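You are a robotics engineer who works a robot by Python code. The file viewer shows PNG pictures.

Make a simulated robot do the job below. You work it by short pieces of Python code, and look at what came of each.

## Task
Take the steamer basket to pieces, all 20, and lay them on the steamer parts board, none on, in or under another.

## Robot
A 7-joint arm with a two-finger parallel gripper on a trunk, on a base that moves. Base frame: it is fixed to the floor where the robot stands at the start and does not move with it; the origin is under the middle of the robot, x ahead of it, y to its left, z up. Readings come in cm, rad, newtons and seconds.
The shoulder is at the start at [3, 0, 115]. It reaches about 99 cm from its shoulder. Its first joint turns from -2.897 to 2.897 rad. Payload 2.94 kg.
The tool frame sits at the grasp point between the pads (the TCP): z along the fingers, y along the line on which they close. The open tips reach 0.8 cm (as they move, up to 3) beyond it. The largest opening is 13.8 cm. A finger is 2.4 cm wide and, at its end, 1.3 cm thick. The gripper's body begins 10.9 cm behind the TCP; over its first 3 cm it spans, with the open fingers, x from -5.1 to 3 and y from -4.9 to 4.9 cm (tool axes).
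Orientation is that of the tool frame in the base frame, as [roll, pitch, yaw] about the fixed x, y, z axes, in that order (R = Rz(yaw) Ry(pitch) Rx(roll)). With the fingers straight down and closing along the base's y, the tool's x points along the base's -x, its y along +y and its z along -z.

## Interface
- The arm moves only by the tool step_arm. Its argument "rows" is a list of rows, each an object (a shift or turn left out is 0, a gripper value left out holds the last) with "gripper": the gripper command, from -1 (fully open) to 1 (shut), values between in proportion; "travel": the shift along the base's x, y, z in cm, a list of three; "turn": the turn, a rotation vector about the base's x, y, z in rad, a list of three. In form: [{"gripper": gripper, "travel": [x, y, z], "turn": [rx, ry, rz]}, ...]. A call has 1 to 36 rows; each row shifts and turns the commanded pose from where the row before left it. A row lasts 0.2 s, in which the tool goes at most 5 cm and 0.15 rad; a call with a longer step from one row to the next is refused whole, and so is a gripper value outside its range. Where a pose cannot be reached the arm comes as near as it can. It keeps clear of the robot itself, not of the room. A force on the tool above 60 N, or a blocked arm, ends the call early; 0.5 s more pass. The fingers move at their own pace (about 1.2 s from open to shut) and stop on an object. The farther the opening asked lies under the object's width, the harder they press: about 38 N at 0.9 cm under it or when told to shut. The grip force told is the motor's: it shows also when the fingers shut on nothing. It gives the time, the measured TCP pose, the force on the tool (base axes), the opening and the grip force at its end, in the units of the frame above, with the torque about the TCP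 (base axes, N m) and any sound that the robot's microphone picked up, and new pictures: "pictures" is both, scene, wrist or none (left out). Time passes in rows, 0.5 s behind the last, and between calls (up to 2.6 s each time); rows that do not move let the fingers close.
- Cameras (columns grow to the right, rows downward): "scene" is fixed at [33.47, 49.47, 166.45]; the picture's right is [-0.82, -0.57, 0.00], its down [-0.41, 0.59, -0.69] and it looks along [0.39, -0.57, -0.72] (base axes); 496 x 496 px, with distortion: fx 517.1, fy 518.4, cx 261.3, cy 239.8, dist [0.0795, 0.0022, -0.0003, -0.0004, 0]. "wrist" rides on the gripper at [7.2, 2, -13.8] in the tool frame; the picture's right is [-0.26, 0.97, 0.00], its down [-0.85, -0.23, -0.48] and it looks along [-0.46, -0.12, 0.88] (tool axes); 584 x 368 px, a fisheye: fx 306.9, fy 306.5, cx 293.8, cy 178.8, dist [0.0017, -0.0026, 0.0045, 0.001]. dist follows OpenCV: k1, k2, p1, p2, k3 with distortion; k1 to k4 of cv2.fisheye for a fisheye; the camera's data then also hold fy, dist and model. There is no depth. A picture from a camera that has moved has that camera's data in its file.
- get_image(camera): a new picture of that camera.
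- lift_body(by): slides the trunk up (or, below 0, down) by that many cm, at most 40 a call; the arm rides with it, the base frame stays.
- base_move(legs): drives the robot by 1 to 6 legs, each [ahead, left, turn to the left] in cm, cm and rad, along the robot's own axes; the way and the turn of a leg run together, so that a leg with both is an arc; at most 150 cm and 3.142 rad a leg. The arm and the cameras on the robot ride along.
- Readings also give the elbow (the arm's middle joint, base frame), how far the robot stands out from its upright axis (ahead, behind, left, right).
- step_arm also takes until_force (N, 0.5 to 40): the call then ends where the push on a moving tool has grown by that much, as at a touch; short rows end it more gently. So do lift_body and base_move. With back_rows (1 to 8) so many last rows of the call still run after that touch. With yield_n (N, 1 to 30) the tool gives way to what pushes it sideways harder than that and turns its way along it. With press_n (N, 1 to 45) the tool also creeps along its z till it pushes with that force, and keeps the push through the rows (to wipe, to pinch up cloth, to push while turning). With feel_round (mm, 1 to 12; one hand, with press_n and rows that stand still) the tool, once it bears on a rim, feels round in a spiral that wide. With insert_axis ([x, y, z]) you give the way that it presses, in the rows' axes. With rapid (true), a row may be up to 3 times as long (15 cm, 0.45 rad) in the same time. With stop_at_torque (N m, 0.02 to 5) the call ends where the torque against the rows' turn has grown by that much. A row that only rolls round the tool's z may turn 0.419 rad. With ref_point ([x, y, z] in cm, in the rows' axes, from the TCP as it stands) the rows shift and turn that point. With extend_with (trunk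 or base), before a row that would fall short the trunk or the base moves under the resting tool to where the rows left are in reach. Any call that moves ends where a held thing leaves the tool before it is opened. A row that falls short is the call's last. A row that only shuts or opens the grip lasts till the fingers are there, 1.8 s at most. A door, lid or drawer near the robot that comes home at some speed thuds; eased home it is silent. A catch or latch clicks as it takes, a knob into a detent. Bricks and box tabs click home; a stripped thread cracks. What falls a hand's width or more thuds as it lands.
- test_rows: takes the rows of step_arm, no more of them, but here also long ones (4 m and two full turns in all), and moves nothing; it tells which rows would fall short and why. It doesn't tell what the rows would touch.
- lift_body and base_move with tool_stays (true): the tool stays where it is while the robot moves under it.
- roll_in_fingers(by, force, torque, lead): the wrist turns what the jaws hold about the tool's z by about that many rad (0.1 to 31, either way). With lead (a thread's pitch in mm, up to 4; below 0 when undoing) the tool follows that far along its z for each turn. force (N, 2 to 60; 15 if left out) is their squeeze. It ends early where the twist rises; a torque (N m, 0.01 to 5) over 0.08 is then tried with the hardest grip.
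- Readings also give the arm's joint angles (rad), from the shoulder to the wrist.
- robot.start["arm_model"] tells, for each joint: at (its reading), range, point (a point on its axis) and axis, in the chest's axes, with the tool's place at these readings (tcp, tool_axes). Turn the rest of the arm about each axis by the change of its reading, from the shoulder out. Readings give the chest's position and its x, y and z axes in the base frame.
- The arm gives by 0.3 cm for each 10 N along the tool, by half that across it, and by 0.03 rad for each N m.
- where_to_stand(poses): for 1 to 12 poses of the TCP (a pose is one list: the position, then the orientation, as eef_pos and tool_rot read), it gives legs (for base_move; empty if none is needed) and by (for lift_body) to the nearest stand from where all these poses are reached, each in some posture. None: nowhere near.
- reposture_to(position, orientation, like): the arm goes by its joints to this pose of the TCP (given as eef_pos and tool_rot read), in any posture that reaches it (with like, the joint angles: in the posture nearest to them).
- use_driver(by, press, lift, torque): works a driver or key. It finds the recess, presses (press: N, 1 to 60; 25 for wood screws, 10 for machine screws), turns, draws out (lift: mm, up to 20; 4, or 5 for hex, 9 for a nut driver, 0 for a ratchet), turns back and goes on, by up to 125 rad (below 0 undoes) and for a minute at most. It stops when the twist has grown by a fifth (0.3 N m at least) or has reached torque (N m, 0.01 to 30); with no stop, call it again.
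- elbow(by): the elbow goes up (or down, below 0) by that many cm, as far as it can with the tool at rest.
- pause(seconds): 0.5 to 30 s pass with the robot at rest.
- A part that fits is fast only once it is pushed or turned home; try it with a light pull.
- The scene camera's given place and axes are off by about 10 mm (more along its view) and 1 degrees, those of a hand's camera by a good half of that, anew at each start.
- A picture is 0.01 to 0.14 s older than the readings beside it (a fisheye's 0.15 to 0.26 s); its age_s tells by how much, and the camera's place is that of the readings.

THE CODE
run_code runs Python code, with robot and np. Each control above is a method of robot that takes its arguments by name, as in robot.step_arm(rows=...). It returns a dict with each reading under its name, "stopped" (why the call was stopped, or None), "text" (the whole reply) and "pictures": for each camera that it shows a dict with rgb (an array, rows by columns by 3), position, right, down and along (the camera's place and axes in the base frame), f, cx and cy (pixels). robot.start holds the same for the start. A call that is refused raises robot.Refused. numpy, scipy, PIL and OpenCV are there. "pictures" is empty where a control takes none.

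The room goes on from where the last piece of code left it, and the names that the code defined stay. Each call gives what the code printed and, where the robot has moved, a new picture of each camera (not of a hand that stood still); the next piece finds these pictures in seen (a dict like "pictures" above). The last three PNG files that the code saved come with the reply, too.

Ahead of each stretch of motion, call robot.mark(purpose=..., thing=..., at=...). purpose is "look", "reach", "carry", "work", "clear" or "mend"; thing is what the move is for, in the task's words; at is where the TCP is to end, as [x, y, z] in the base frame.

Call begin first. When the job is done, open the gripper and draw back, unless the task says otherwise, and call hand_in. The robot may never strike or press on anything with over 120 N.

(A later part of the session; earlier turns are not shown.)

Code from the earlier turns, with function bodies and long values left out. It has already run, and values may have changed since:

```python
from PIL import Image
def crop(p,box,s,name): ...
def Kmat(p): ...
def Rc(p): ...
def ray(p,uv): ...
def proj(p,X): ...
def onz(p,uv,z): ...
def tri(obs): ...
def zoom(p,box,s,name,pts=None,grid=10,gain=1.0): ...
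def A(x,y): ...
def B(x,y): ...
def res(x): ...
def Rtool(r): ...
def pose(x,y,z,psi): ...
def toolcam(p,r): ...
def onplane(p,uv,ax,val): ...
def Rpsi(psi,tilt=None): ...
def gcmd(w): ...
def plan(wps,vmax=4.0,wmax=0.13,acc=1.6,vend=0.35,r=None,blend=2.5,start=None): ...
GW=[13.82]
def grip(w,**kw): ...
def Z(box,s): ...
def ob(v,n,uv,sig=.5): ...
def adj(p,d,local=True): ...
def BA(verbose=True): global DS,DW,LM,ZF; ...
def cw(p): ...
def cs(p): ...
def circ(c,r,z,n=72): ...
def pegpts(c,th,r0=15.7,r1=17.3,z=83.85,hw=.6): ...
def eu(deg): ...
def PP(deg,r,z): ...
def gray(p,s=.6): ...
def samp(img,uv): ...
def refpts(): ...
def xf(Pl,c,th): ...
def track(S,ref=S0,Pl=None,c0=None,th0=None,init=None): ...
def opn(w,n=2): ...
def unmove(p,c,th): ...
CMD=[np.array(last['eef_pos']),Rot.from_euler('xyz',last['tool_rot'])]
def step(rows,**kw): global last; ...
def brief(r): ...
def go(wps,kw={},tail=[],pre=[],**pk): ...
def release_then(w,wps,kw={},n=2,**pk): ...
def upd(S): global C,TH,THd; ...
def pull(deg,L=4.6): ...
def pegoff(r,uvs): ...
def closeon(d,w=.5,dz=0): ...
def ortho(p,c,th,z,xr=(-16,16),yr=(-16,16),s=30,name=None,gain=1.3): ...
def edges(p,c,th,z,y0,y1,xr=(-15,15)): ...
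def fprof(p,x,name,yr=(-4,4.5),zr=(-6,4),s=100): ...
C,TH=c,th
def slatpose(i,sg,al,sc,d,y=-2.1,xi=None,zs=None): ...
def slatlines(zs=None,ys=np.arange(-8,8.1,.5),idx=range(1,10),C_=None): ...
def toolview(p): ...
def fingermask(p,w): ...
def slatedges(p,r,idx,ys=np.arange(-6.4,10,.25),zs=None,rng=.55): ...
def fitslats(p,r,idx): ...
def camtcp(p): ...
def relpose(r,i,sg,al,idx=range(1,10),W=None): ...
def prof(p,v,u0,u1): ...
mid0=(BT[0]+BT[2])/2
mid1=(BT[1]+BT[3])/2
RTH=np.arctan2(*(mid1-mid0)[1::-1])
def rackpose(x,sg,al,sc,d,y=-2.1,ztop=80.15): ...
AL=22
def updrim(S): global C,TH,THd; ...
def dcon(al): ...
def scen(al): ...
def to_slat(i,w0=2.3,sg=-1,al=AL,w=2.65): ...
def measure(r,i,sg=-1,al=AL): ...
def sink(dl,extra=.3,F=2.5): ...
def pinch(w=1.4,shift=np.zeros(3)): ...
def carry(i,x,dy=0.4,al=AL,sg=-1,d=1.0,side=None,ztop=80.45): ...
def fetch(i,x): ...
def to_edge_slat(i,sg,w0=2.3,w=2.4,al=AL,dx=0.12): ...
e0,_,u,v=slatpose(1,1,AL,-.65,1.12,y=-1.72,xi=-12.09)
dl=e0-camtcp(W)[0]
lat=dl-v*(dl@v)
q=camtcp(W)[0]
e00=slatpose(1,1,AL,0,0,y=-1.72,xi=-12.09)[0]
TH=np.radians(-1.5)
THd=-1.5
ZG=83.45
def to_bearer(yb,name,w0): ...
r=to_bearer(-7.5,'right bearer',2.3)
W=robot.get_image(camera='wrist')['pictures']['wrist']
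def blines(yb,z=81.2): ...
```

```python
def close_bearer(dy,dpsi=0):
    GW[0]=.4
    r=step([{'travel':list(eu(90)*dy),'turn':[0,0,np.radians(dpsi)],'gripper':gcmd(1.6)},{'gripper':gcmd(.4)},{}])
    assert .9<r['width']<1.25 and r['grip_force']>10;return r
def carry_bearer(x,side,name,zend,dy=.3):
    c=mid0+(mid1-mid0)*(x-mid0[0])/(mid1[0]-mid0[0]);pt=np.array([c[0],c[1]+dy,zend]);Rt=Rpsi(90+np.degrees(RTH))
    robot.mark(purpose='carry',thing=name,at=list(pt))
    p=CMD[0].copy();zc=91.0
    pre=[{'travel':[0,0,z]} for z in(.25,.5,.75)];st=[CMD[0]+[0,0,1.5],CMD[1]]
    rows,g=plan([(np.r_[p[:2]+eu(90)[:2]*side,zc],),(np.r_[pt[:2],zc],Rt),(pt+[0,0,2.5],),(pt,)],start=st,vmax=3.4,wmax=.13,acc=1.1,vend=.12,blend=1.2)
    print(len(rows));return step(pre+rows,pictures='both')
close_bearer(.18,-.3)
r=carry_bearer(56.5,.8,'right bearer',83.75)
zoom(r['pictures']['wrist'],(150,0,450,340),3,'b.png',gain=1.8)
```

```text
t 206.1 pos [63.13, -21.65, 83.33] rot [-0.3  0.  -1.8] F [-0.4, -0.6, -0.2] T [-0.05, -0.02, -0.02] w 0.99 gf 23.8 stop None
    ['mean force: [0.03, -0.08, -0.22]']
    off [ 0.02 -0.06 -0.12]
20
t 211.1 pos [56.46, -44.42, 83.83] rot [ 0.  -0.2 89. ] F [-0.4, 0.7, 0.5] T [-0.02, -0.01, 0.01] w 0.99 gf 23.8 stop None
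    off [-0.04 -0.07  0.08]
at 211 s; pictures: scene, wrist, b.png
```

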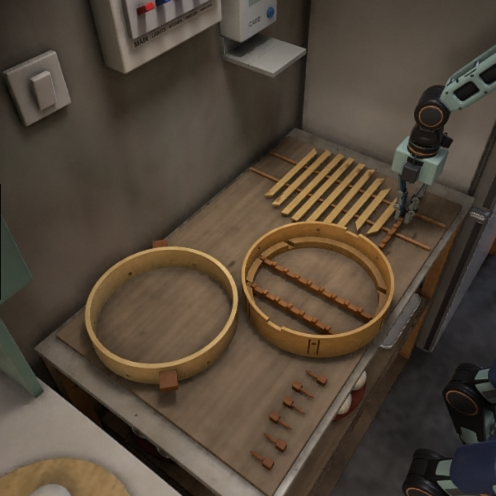

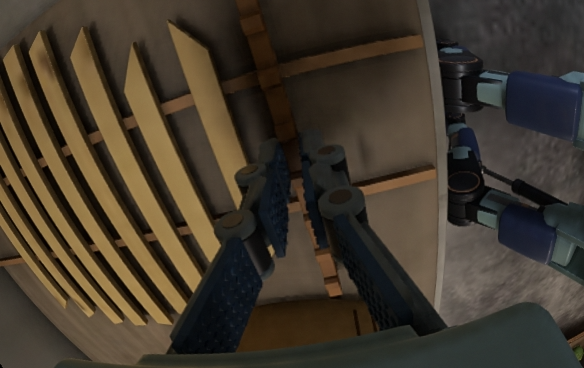

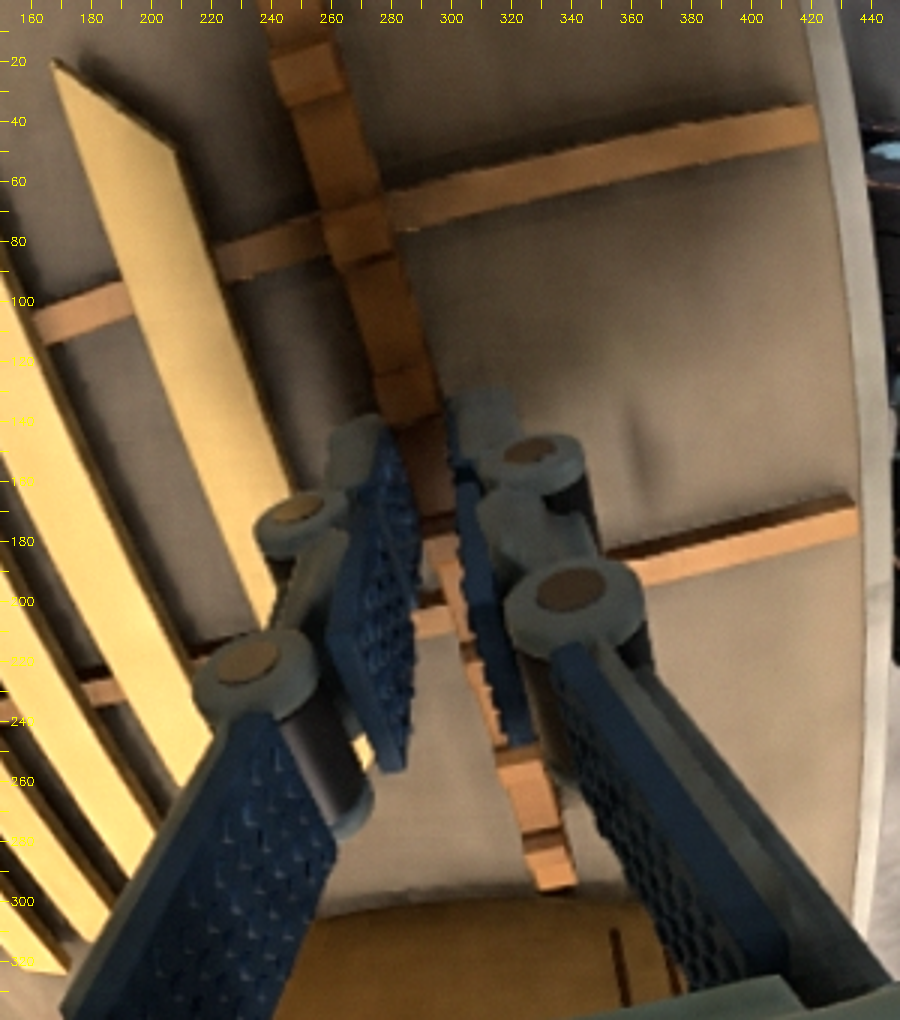

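```python
r=step([{'travel':[0,0,-.15]}]*8,until_force=2.5);ZR=r['eef_pos'][2]
assert r['stopped'] and 82.6<ZR<83.7
r=to_bearer(7.5,'left bearer',1.7)
W=robot.get_image(camera='wrist')['pictures']['wrist']
ortho(cw(W),C,TH,81.05,xr=(-14,14),yr=(-2,12),s=45,name='b.png',gain=1.5);q=camtcp(W)[0];print((q[:2]-C)@eu(0)[:2],(q[:2]-C)@eu(90)[:2])
```

```text
t 212.5 pos [56.6, -44.24, 83.39] rot [ 0.  -0.2 89. ] F [0.4, 0.4, 0.7] T [0.04, 0.0, 0.01] w 0.99 gf 23.1 stop stopped in row 4: the force on the tool changed by as much as was asked; the commanded pose now lies on the row's line, as far along as the tool got
    off [0.12 0.14 0.81]
t 217.4 pos [63.34, -6.65, 83.27] rot [ 0.2 -0.1 -1.6] F [0.3, -0.3, -0.3] T [-0.02, -0.04, 0.0] w 2.36 gf 0.0 stop None
    off [-0.12  0.05 -0.18]
-0.14356208541347895 7.520522924926272
at 217 s; pictures: scene, wrist, b.png
```

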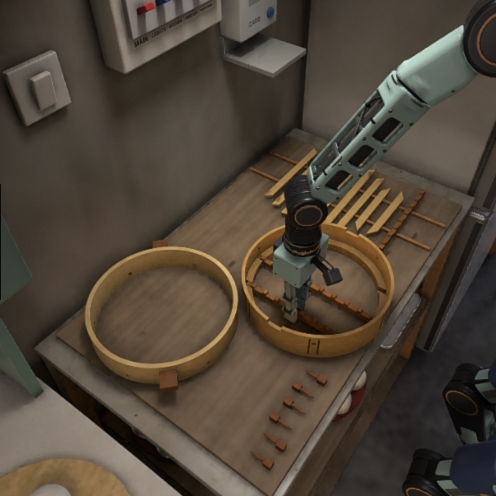

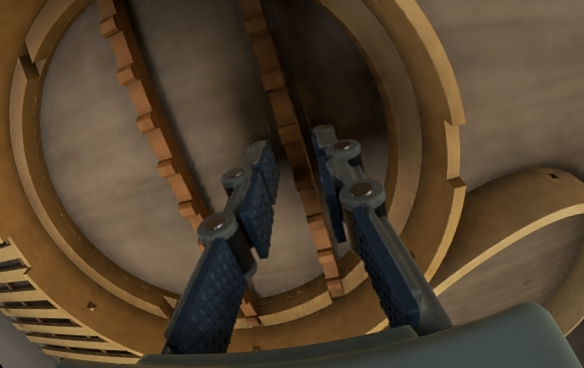

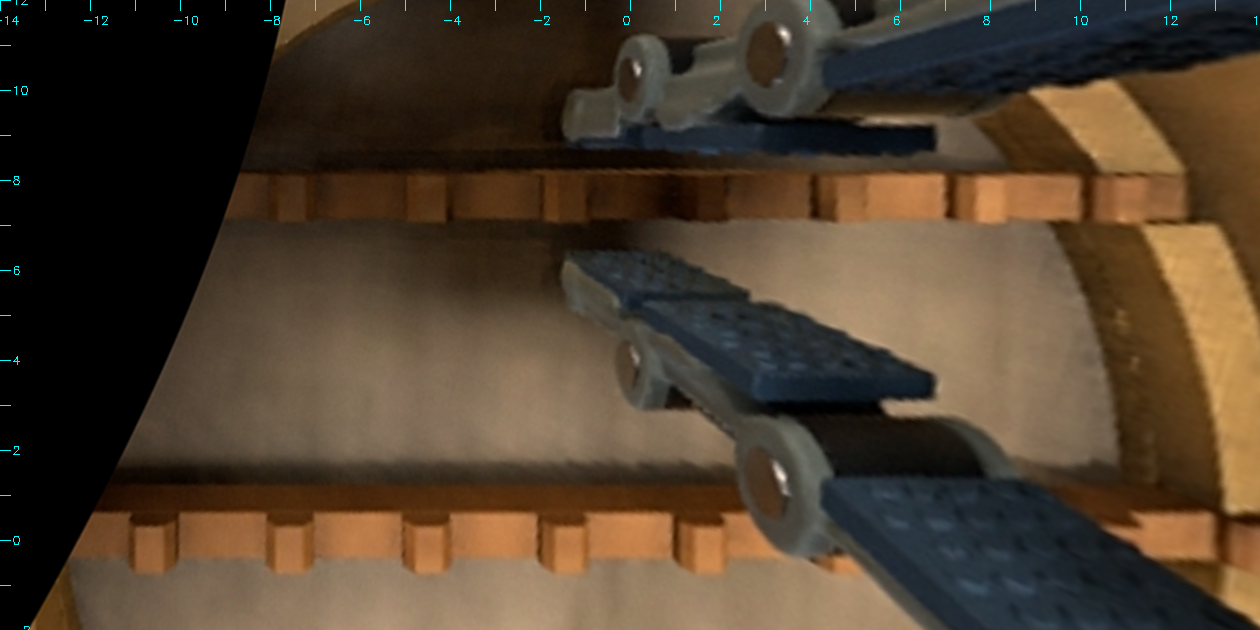

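```python
close_bearer(.1,0);zg=CMD[0][2]
r=carry_bearer(53.3,-.8,'left bearer',zg+.1)
zoom(r['pictures']['wrist'],(150,0,450,340),3,'a.png',gain=1.8)
assert .9<r['width']<1.2 and r['grip_force']>10
```

```text
t 218.4 pos [63.46, -6.62, 83.26] rot [-0.1  0.1 -1.7] F [-0.2, 0.0, -0.3] T [0.02, -0.06, 0.05] w 0.99 gf 23.5 stop None
    ['mean force: [0.2, 0.12, 0.24]']
    off [ 0.05 -0.04 -0.12]
20
t 223.4 pos [53.23, -44.34, 83.42] rot [ 0.1 -0.1 89.1] F [-0.1, 1.0, 0.8] T [0.02, -0.03, -0.01] w 0.99 gf 23.8 stop None
    off [-0.07 -0.04 -0.01]
at 223 s; pictures: scene, wrist, a.png
```

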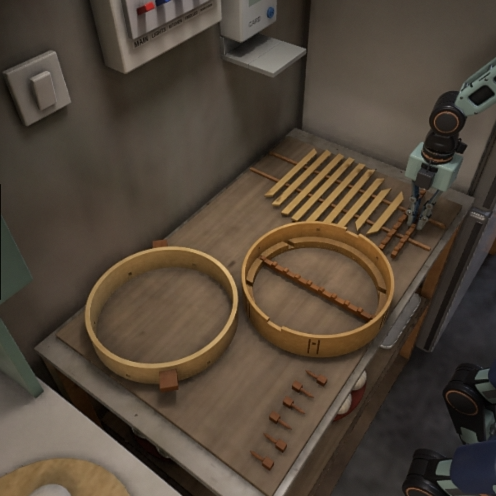

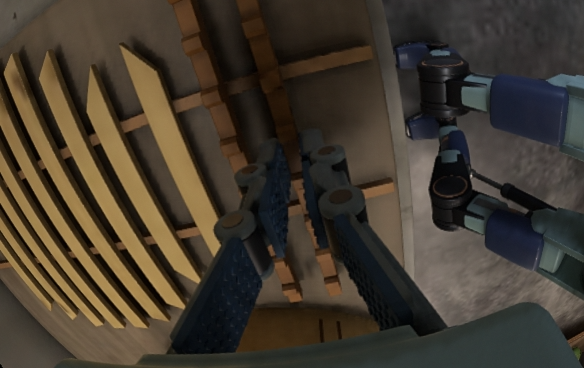

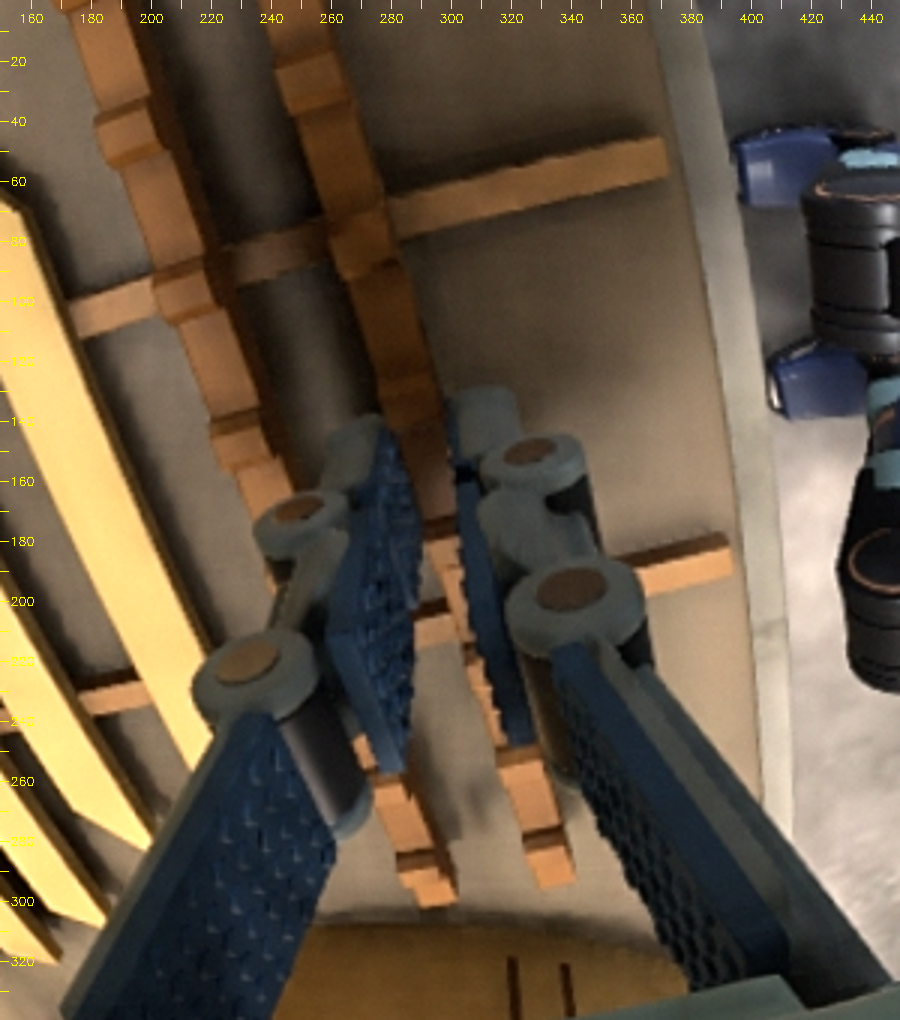

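```python
updrim(seen['scene']);TH=np.radians(-1.5);THd=-1.5
r=to_bearer(0.05,'middle bearer',1.65)
W=robot.get_image(camera='wrist')['pictures']['wrist']
ortho(cw(W),C,TH,81.05,xr=(-14,16),yr=(-6,6),s=42,name='b.png',gain=1.5);q=camtcp(W)[0];print((q[:2]-C)@eu(0)[:2],(q[:2]-C)@eu(90)[:2])
zoom(cs(r['pictures']['scene']),(330,260,430,380),9,'a.png',gain=1.6,pts=circ(C,15.55,78.85,120))
```

```text
basket [ 63.27 -14.24] -1.71 2.7
t 228.2 pos [63.32, -14.38, 83.43] rot [ 0.3 -0.2 -1.6] F [-0.1, -0.7, -0.1] T [-0.02, -0.01, -0.01] w 2.41 gf 0.0 stop None
    off [ 0.05 -0.19 -0.02]
0.16258623040643452 -0.20244243393180797
at 228 s; pictures: scene, wrist, b.png, a.png
```

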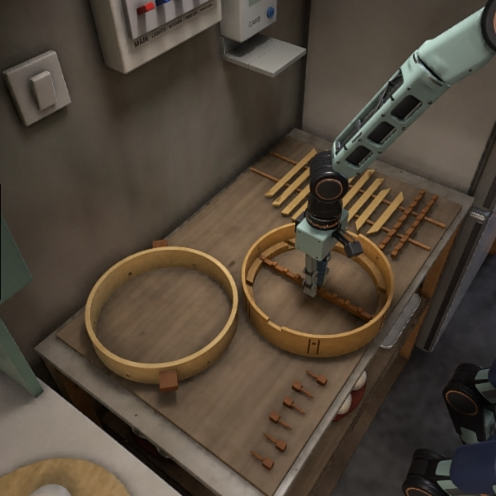

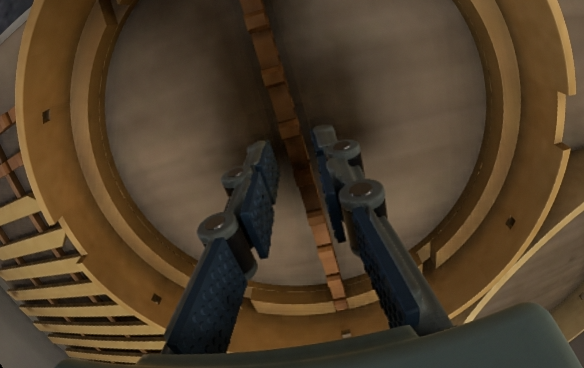

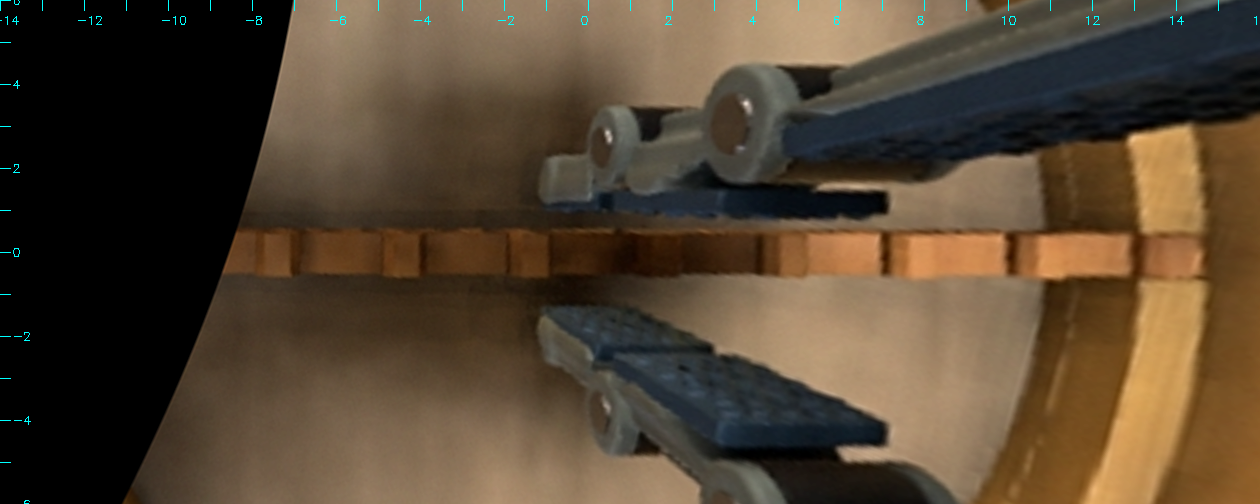

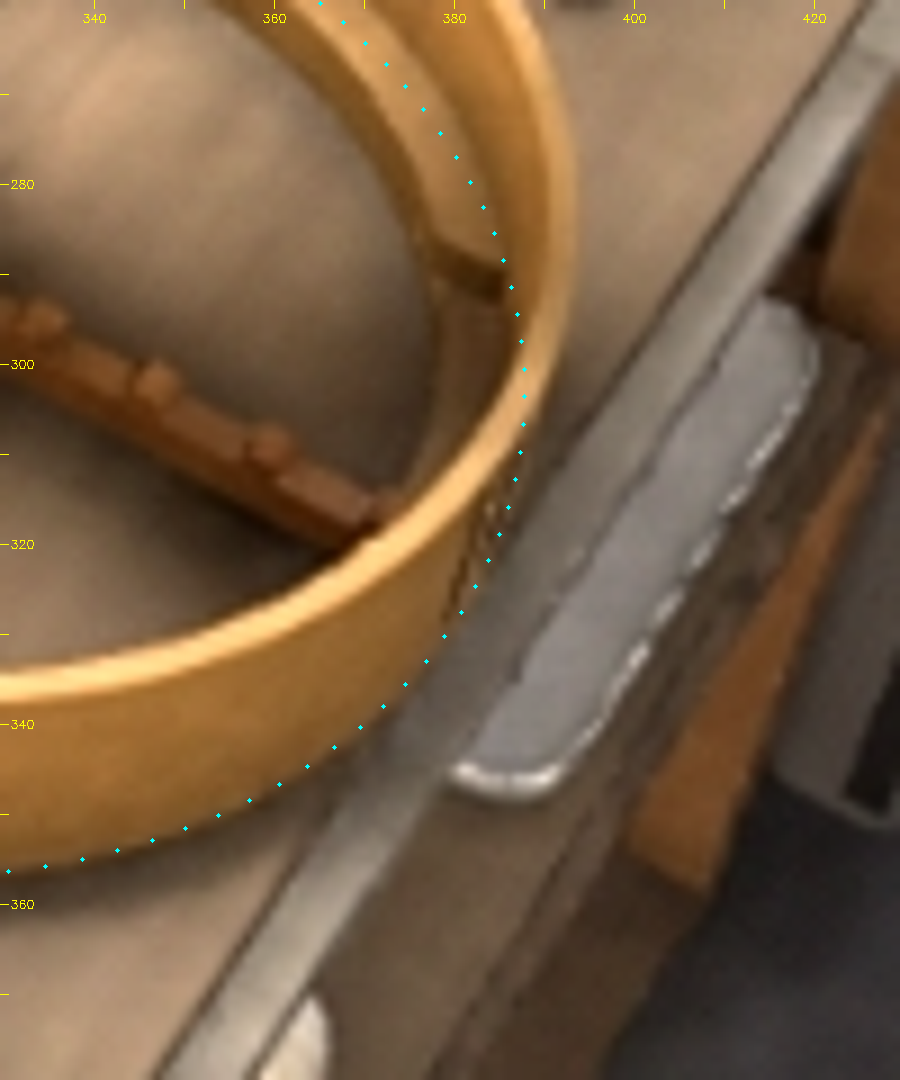

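```python
close_bearer(.15,0);zg=CMD[0][2]
n=np.array([.85,-.6,0])
robot.mark(purpose='work',thing='outer hoop',at=list(CMD[0]+n))
r=step([{'travel':list(n*f)} for f in(.2,.3,.3,.2)]+[{'travel':[-.14,.08,0]}],until_force=8,pictures='scene')
updrim(r['pictures']['scene']);TH=np.radians(-1.5);THd=-1.5
assert r['stopped'] is None
r=carry_bearer(50.2,0,'middle bearer',zg+.08,dy=.6)
zoom(r['pictures']['wrist'],(150,0,450,340),3,'a.png',gain=1.8)
updrim(r['pictures']['scene'])
```

```text
t 229.1 pos [63.29, -14.25, 83.54] rot [ 0.3 -0.2 -1.6] F [0.2, 1.0, 0.3] T [0.0, -0.03, -0.02] w 1.01 gf 22.6 stop None
    ['mean force: [-0.1, -0.13, 0.09]']
    off [-0.   -0.13  0.1 ]
t 230.6 pos [64.0, -14.5, 83.63] rot [ 0.3 -0.2 -1.6] F [-0.5, -0.5, -0.1] T [0.02, 0.01, 0.0] w 1.01 gf 23.7 stop None
    off [-0.    0.19  0.15]
basket [ 63.91 -14.68] -1.62 4.1
20
t 235.5 pos [50.13, -43.97, 83.58] rot [-0.1  0.3 89. ] F [0.8, -0.7, 1.2] T [0.09, -0.03, 0.04] w 1.01 gf 23.4 stop None
    off [-0.07 -0.03  0.02]
basket [ 63.91 -14.67] -1.59 3.5
at 236 s; pictures: scene, wrist, a.png
```

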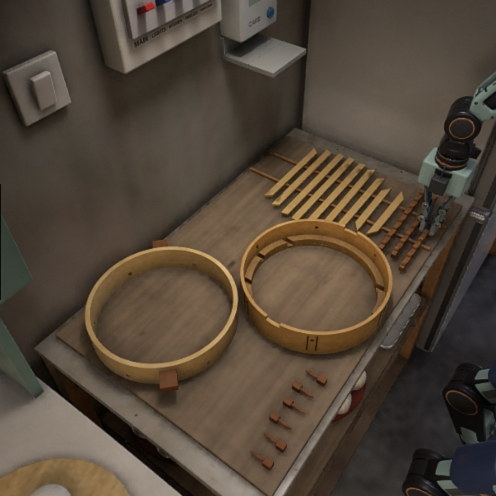

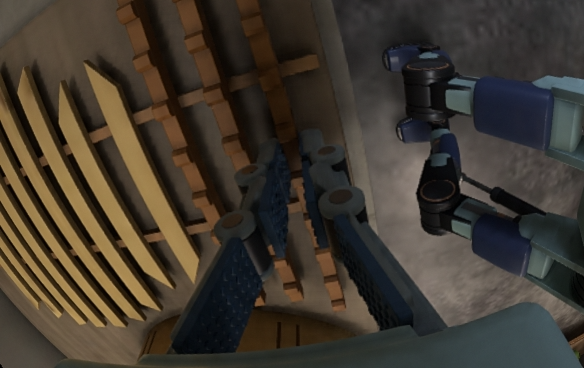

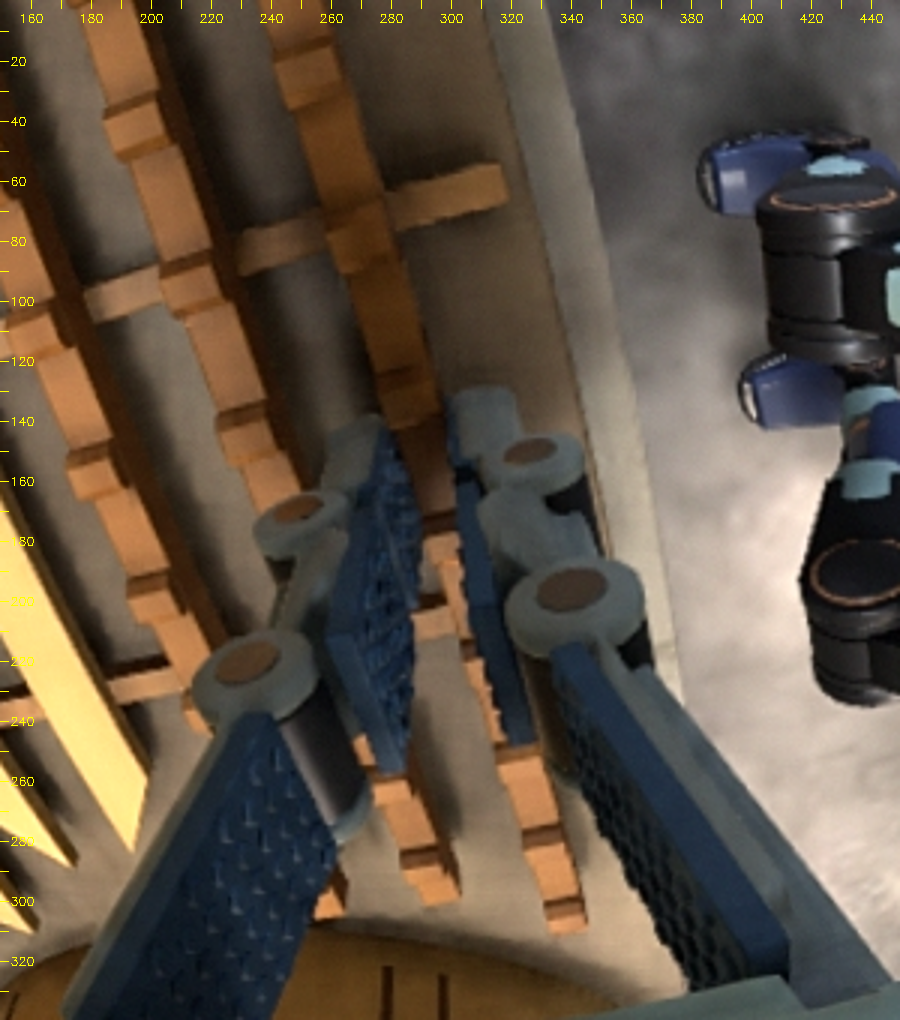

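```python
p=CMD[0].copy()
robot.mark(purpose='clear',thing='middle bearer',at=[43,-41,105])
r=release_then(1.65,[(p+[0,0,5.5],None,1.65),((43,-41,105),None,13.82)],vmax=3.5,kw=dict(pictures='both'),tail=[{}]*2)
SF=robot.get_image(camera='scene')['pictures']['scene'];WFi=robot.get_image(camera='wrist')['pictures']['wrist']
ortho(cs(SF),np.zeros(2),0,80.2,xr=(44,104),yr=(-64,-20),s=20,name='a.png',gain=1.4)
Image.fromarray(np.clip(WFi['rgb']*1.5,0,255).astype(np.uint8)).resize((1460,920),Image.BICUBIC).save('b.png')
zoom(SF,(40,120,480,496),3,'c.png',gain=1.3,grid=0)
```

```text
t 238.7 pos [42.97, -41.22, 105.11] rot [-0.1 -0.2 89. ] F [-1.4, -0.3, -0.7] T [0.04, 0.01, 0.01] w 13.78 gf 0.1 stop None
    ['mean force: [-0.33, -0.08, 0.11]']
    off [-0.03 -0.22  0.11]
at 239 s; pictures: scene, wrist, a.png, b.png, c.png
```

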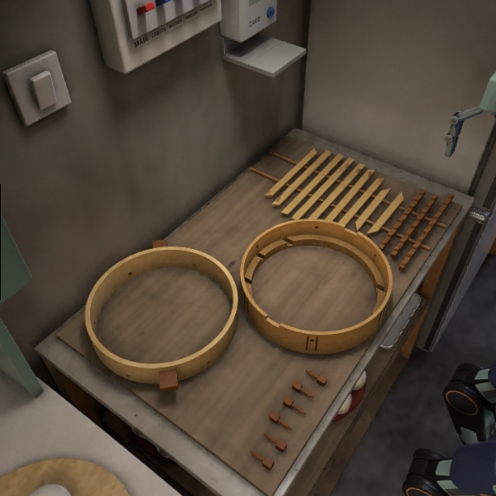

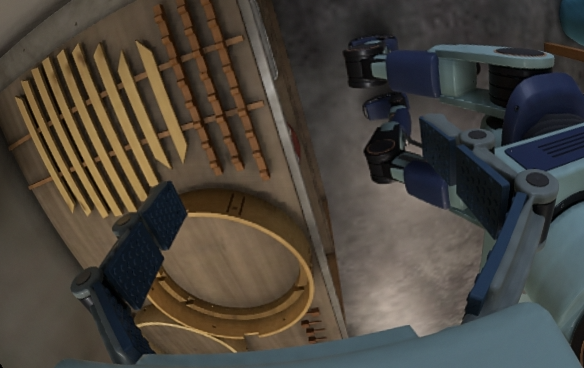

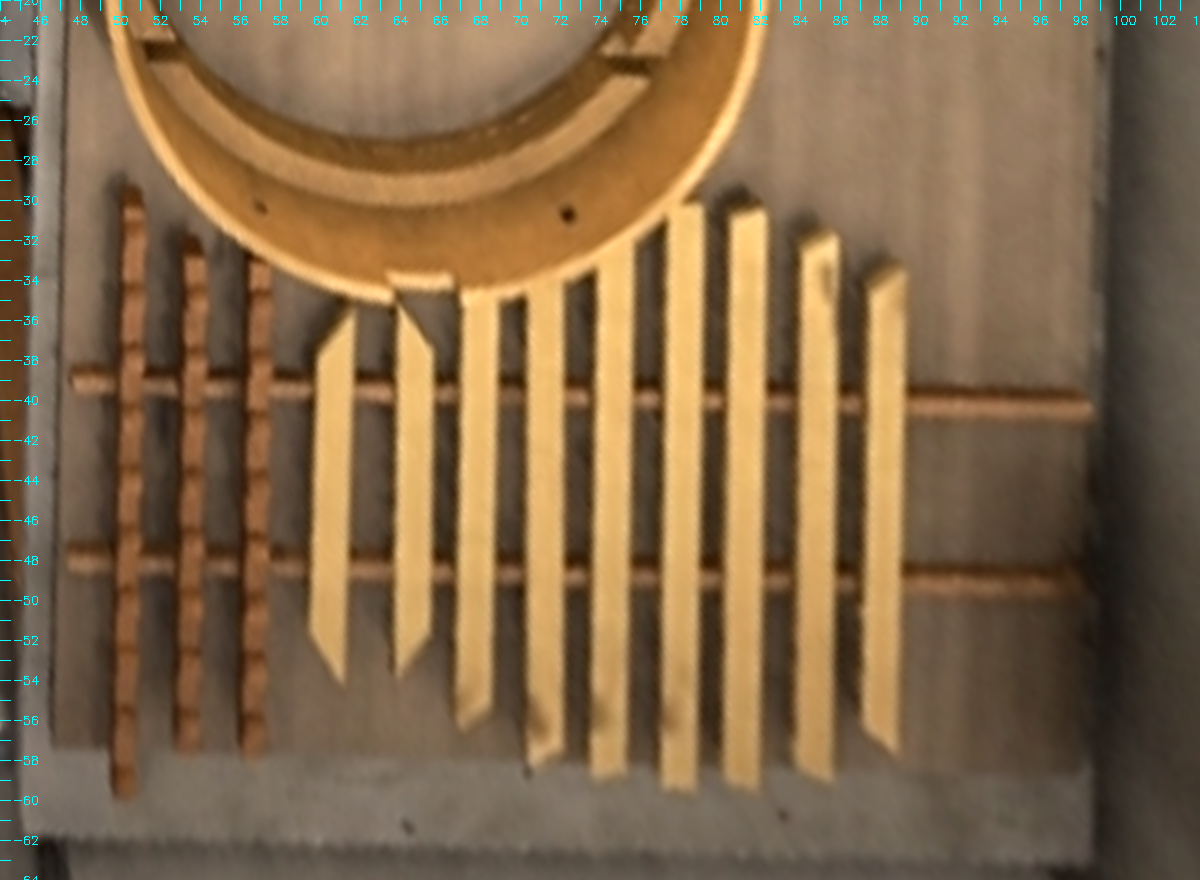

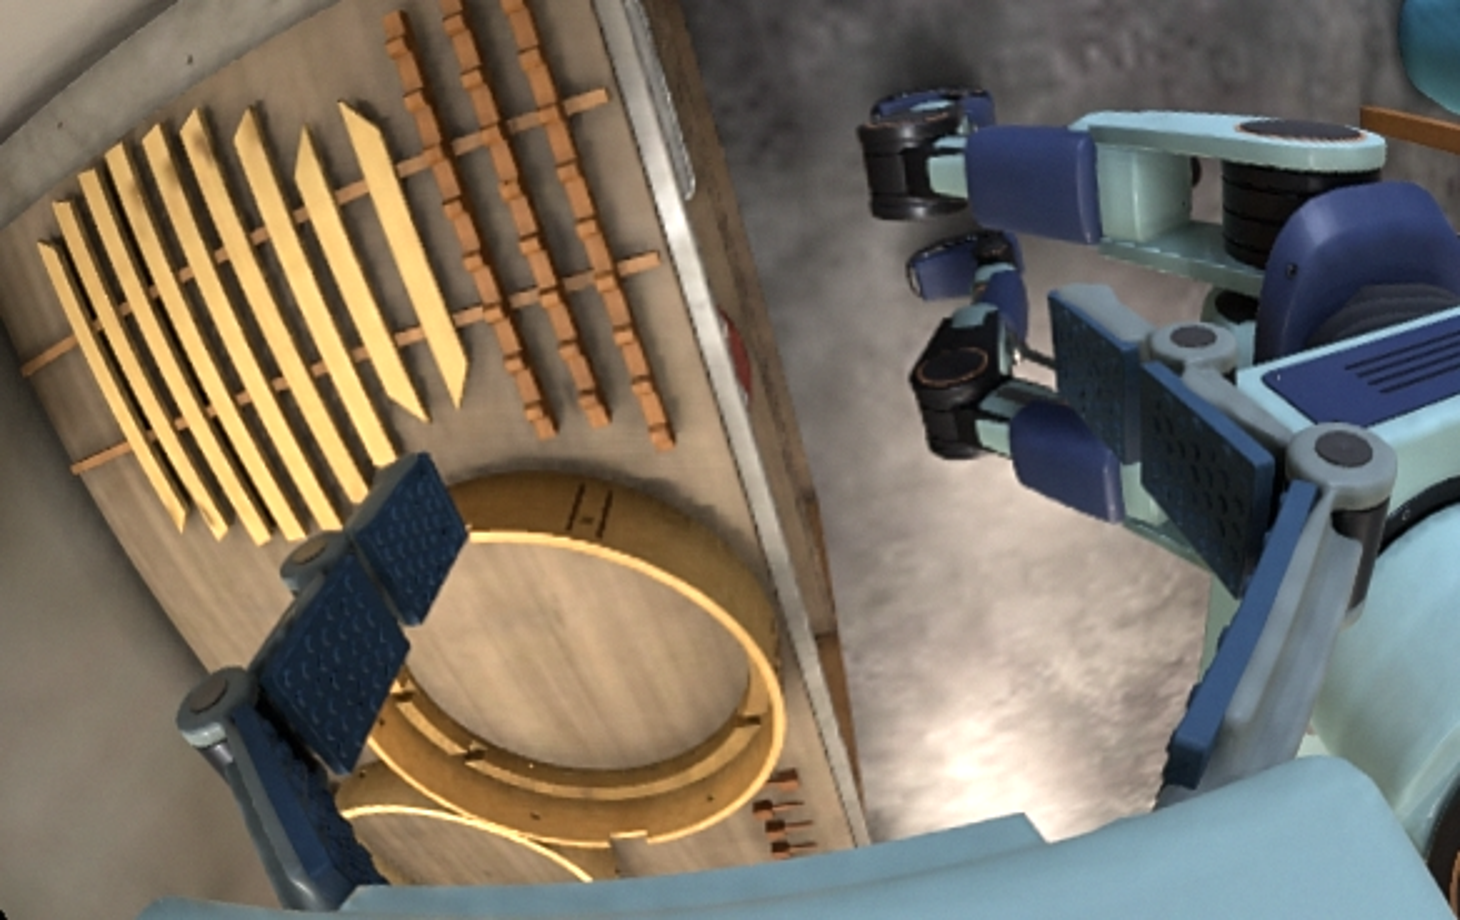

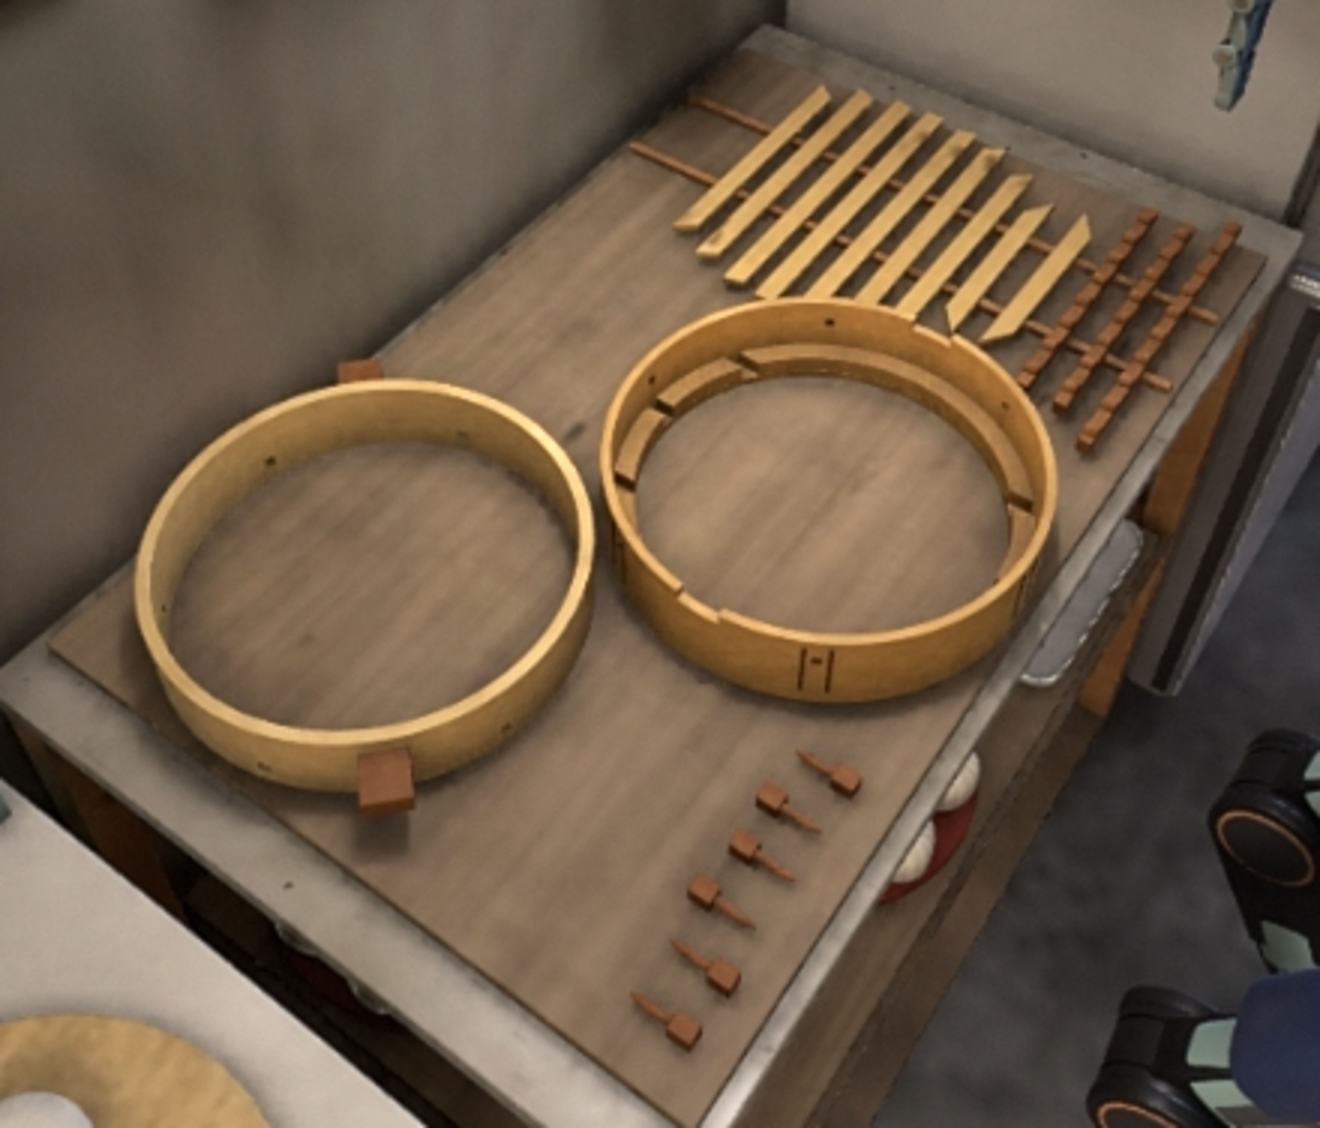

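Request:
hand_in()

```text
Handed in.
```

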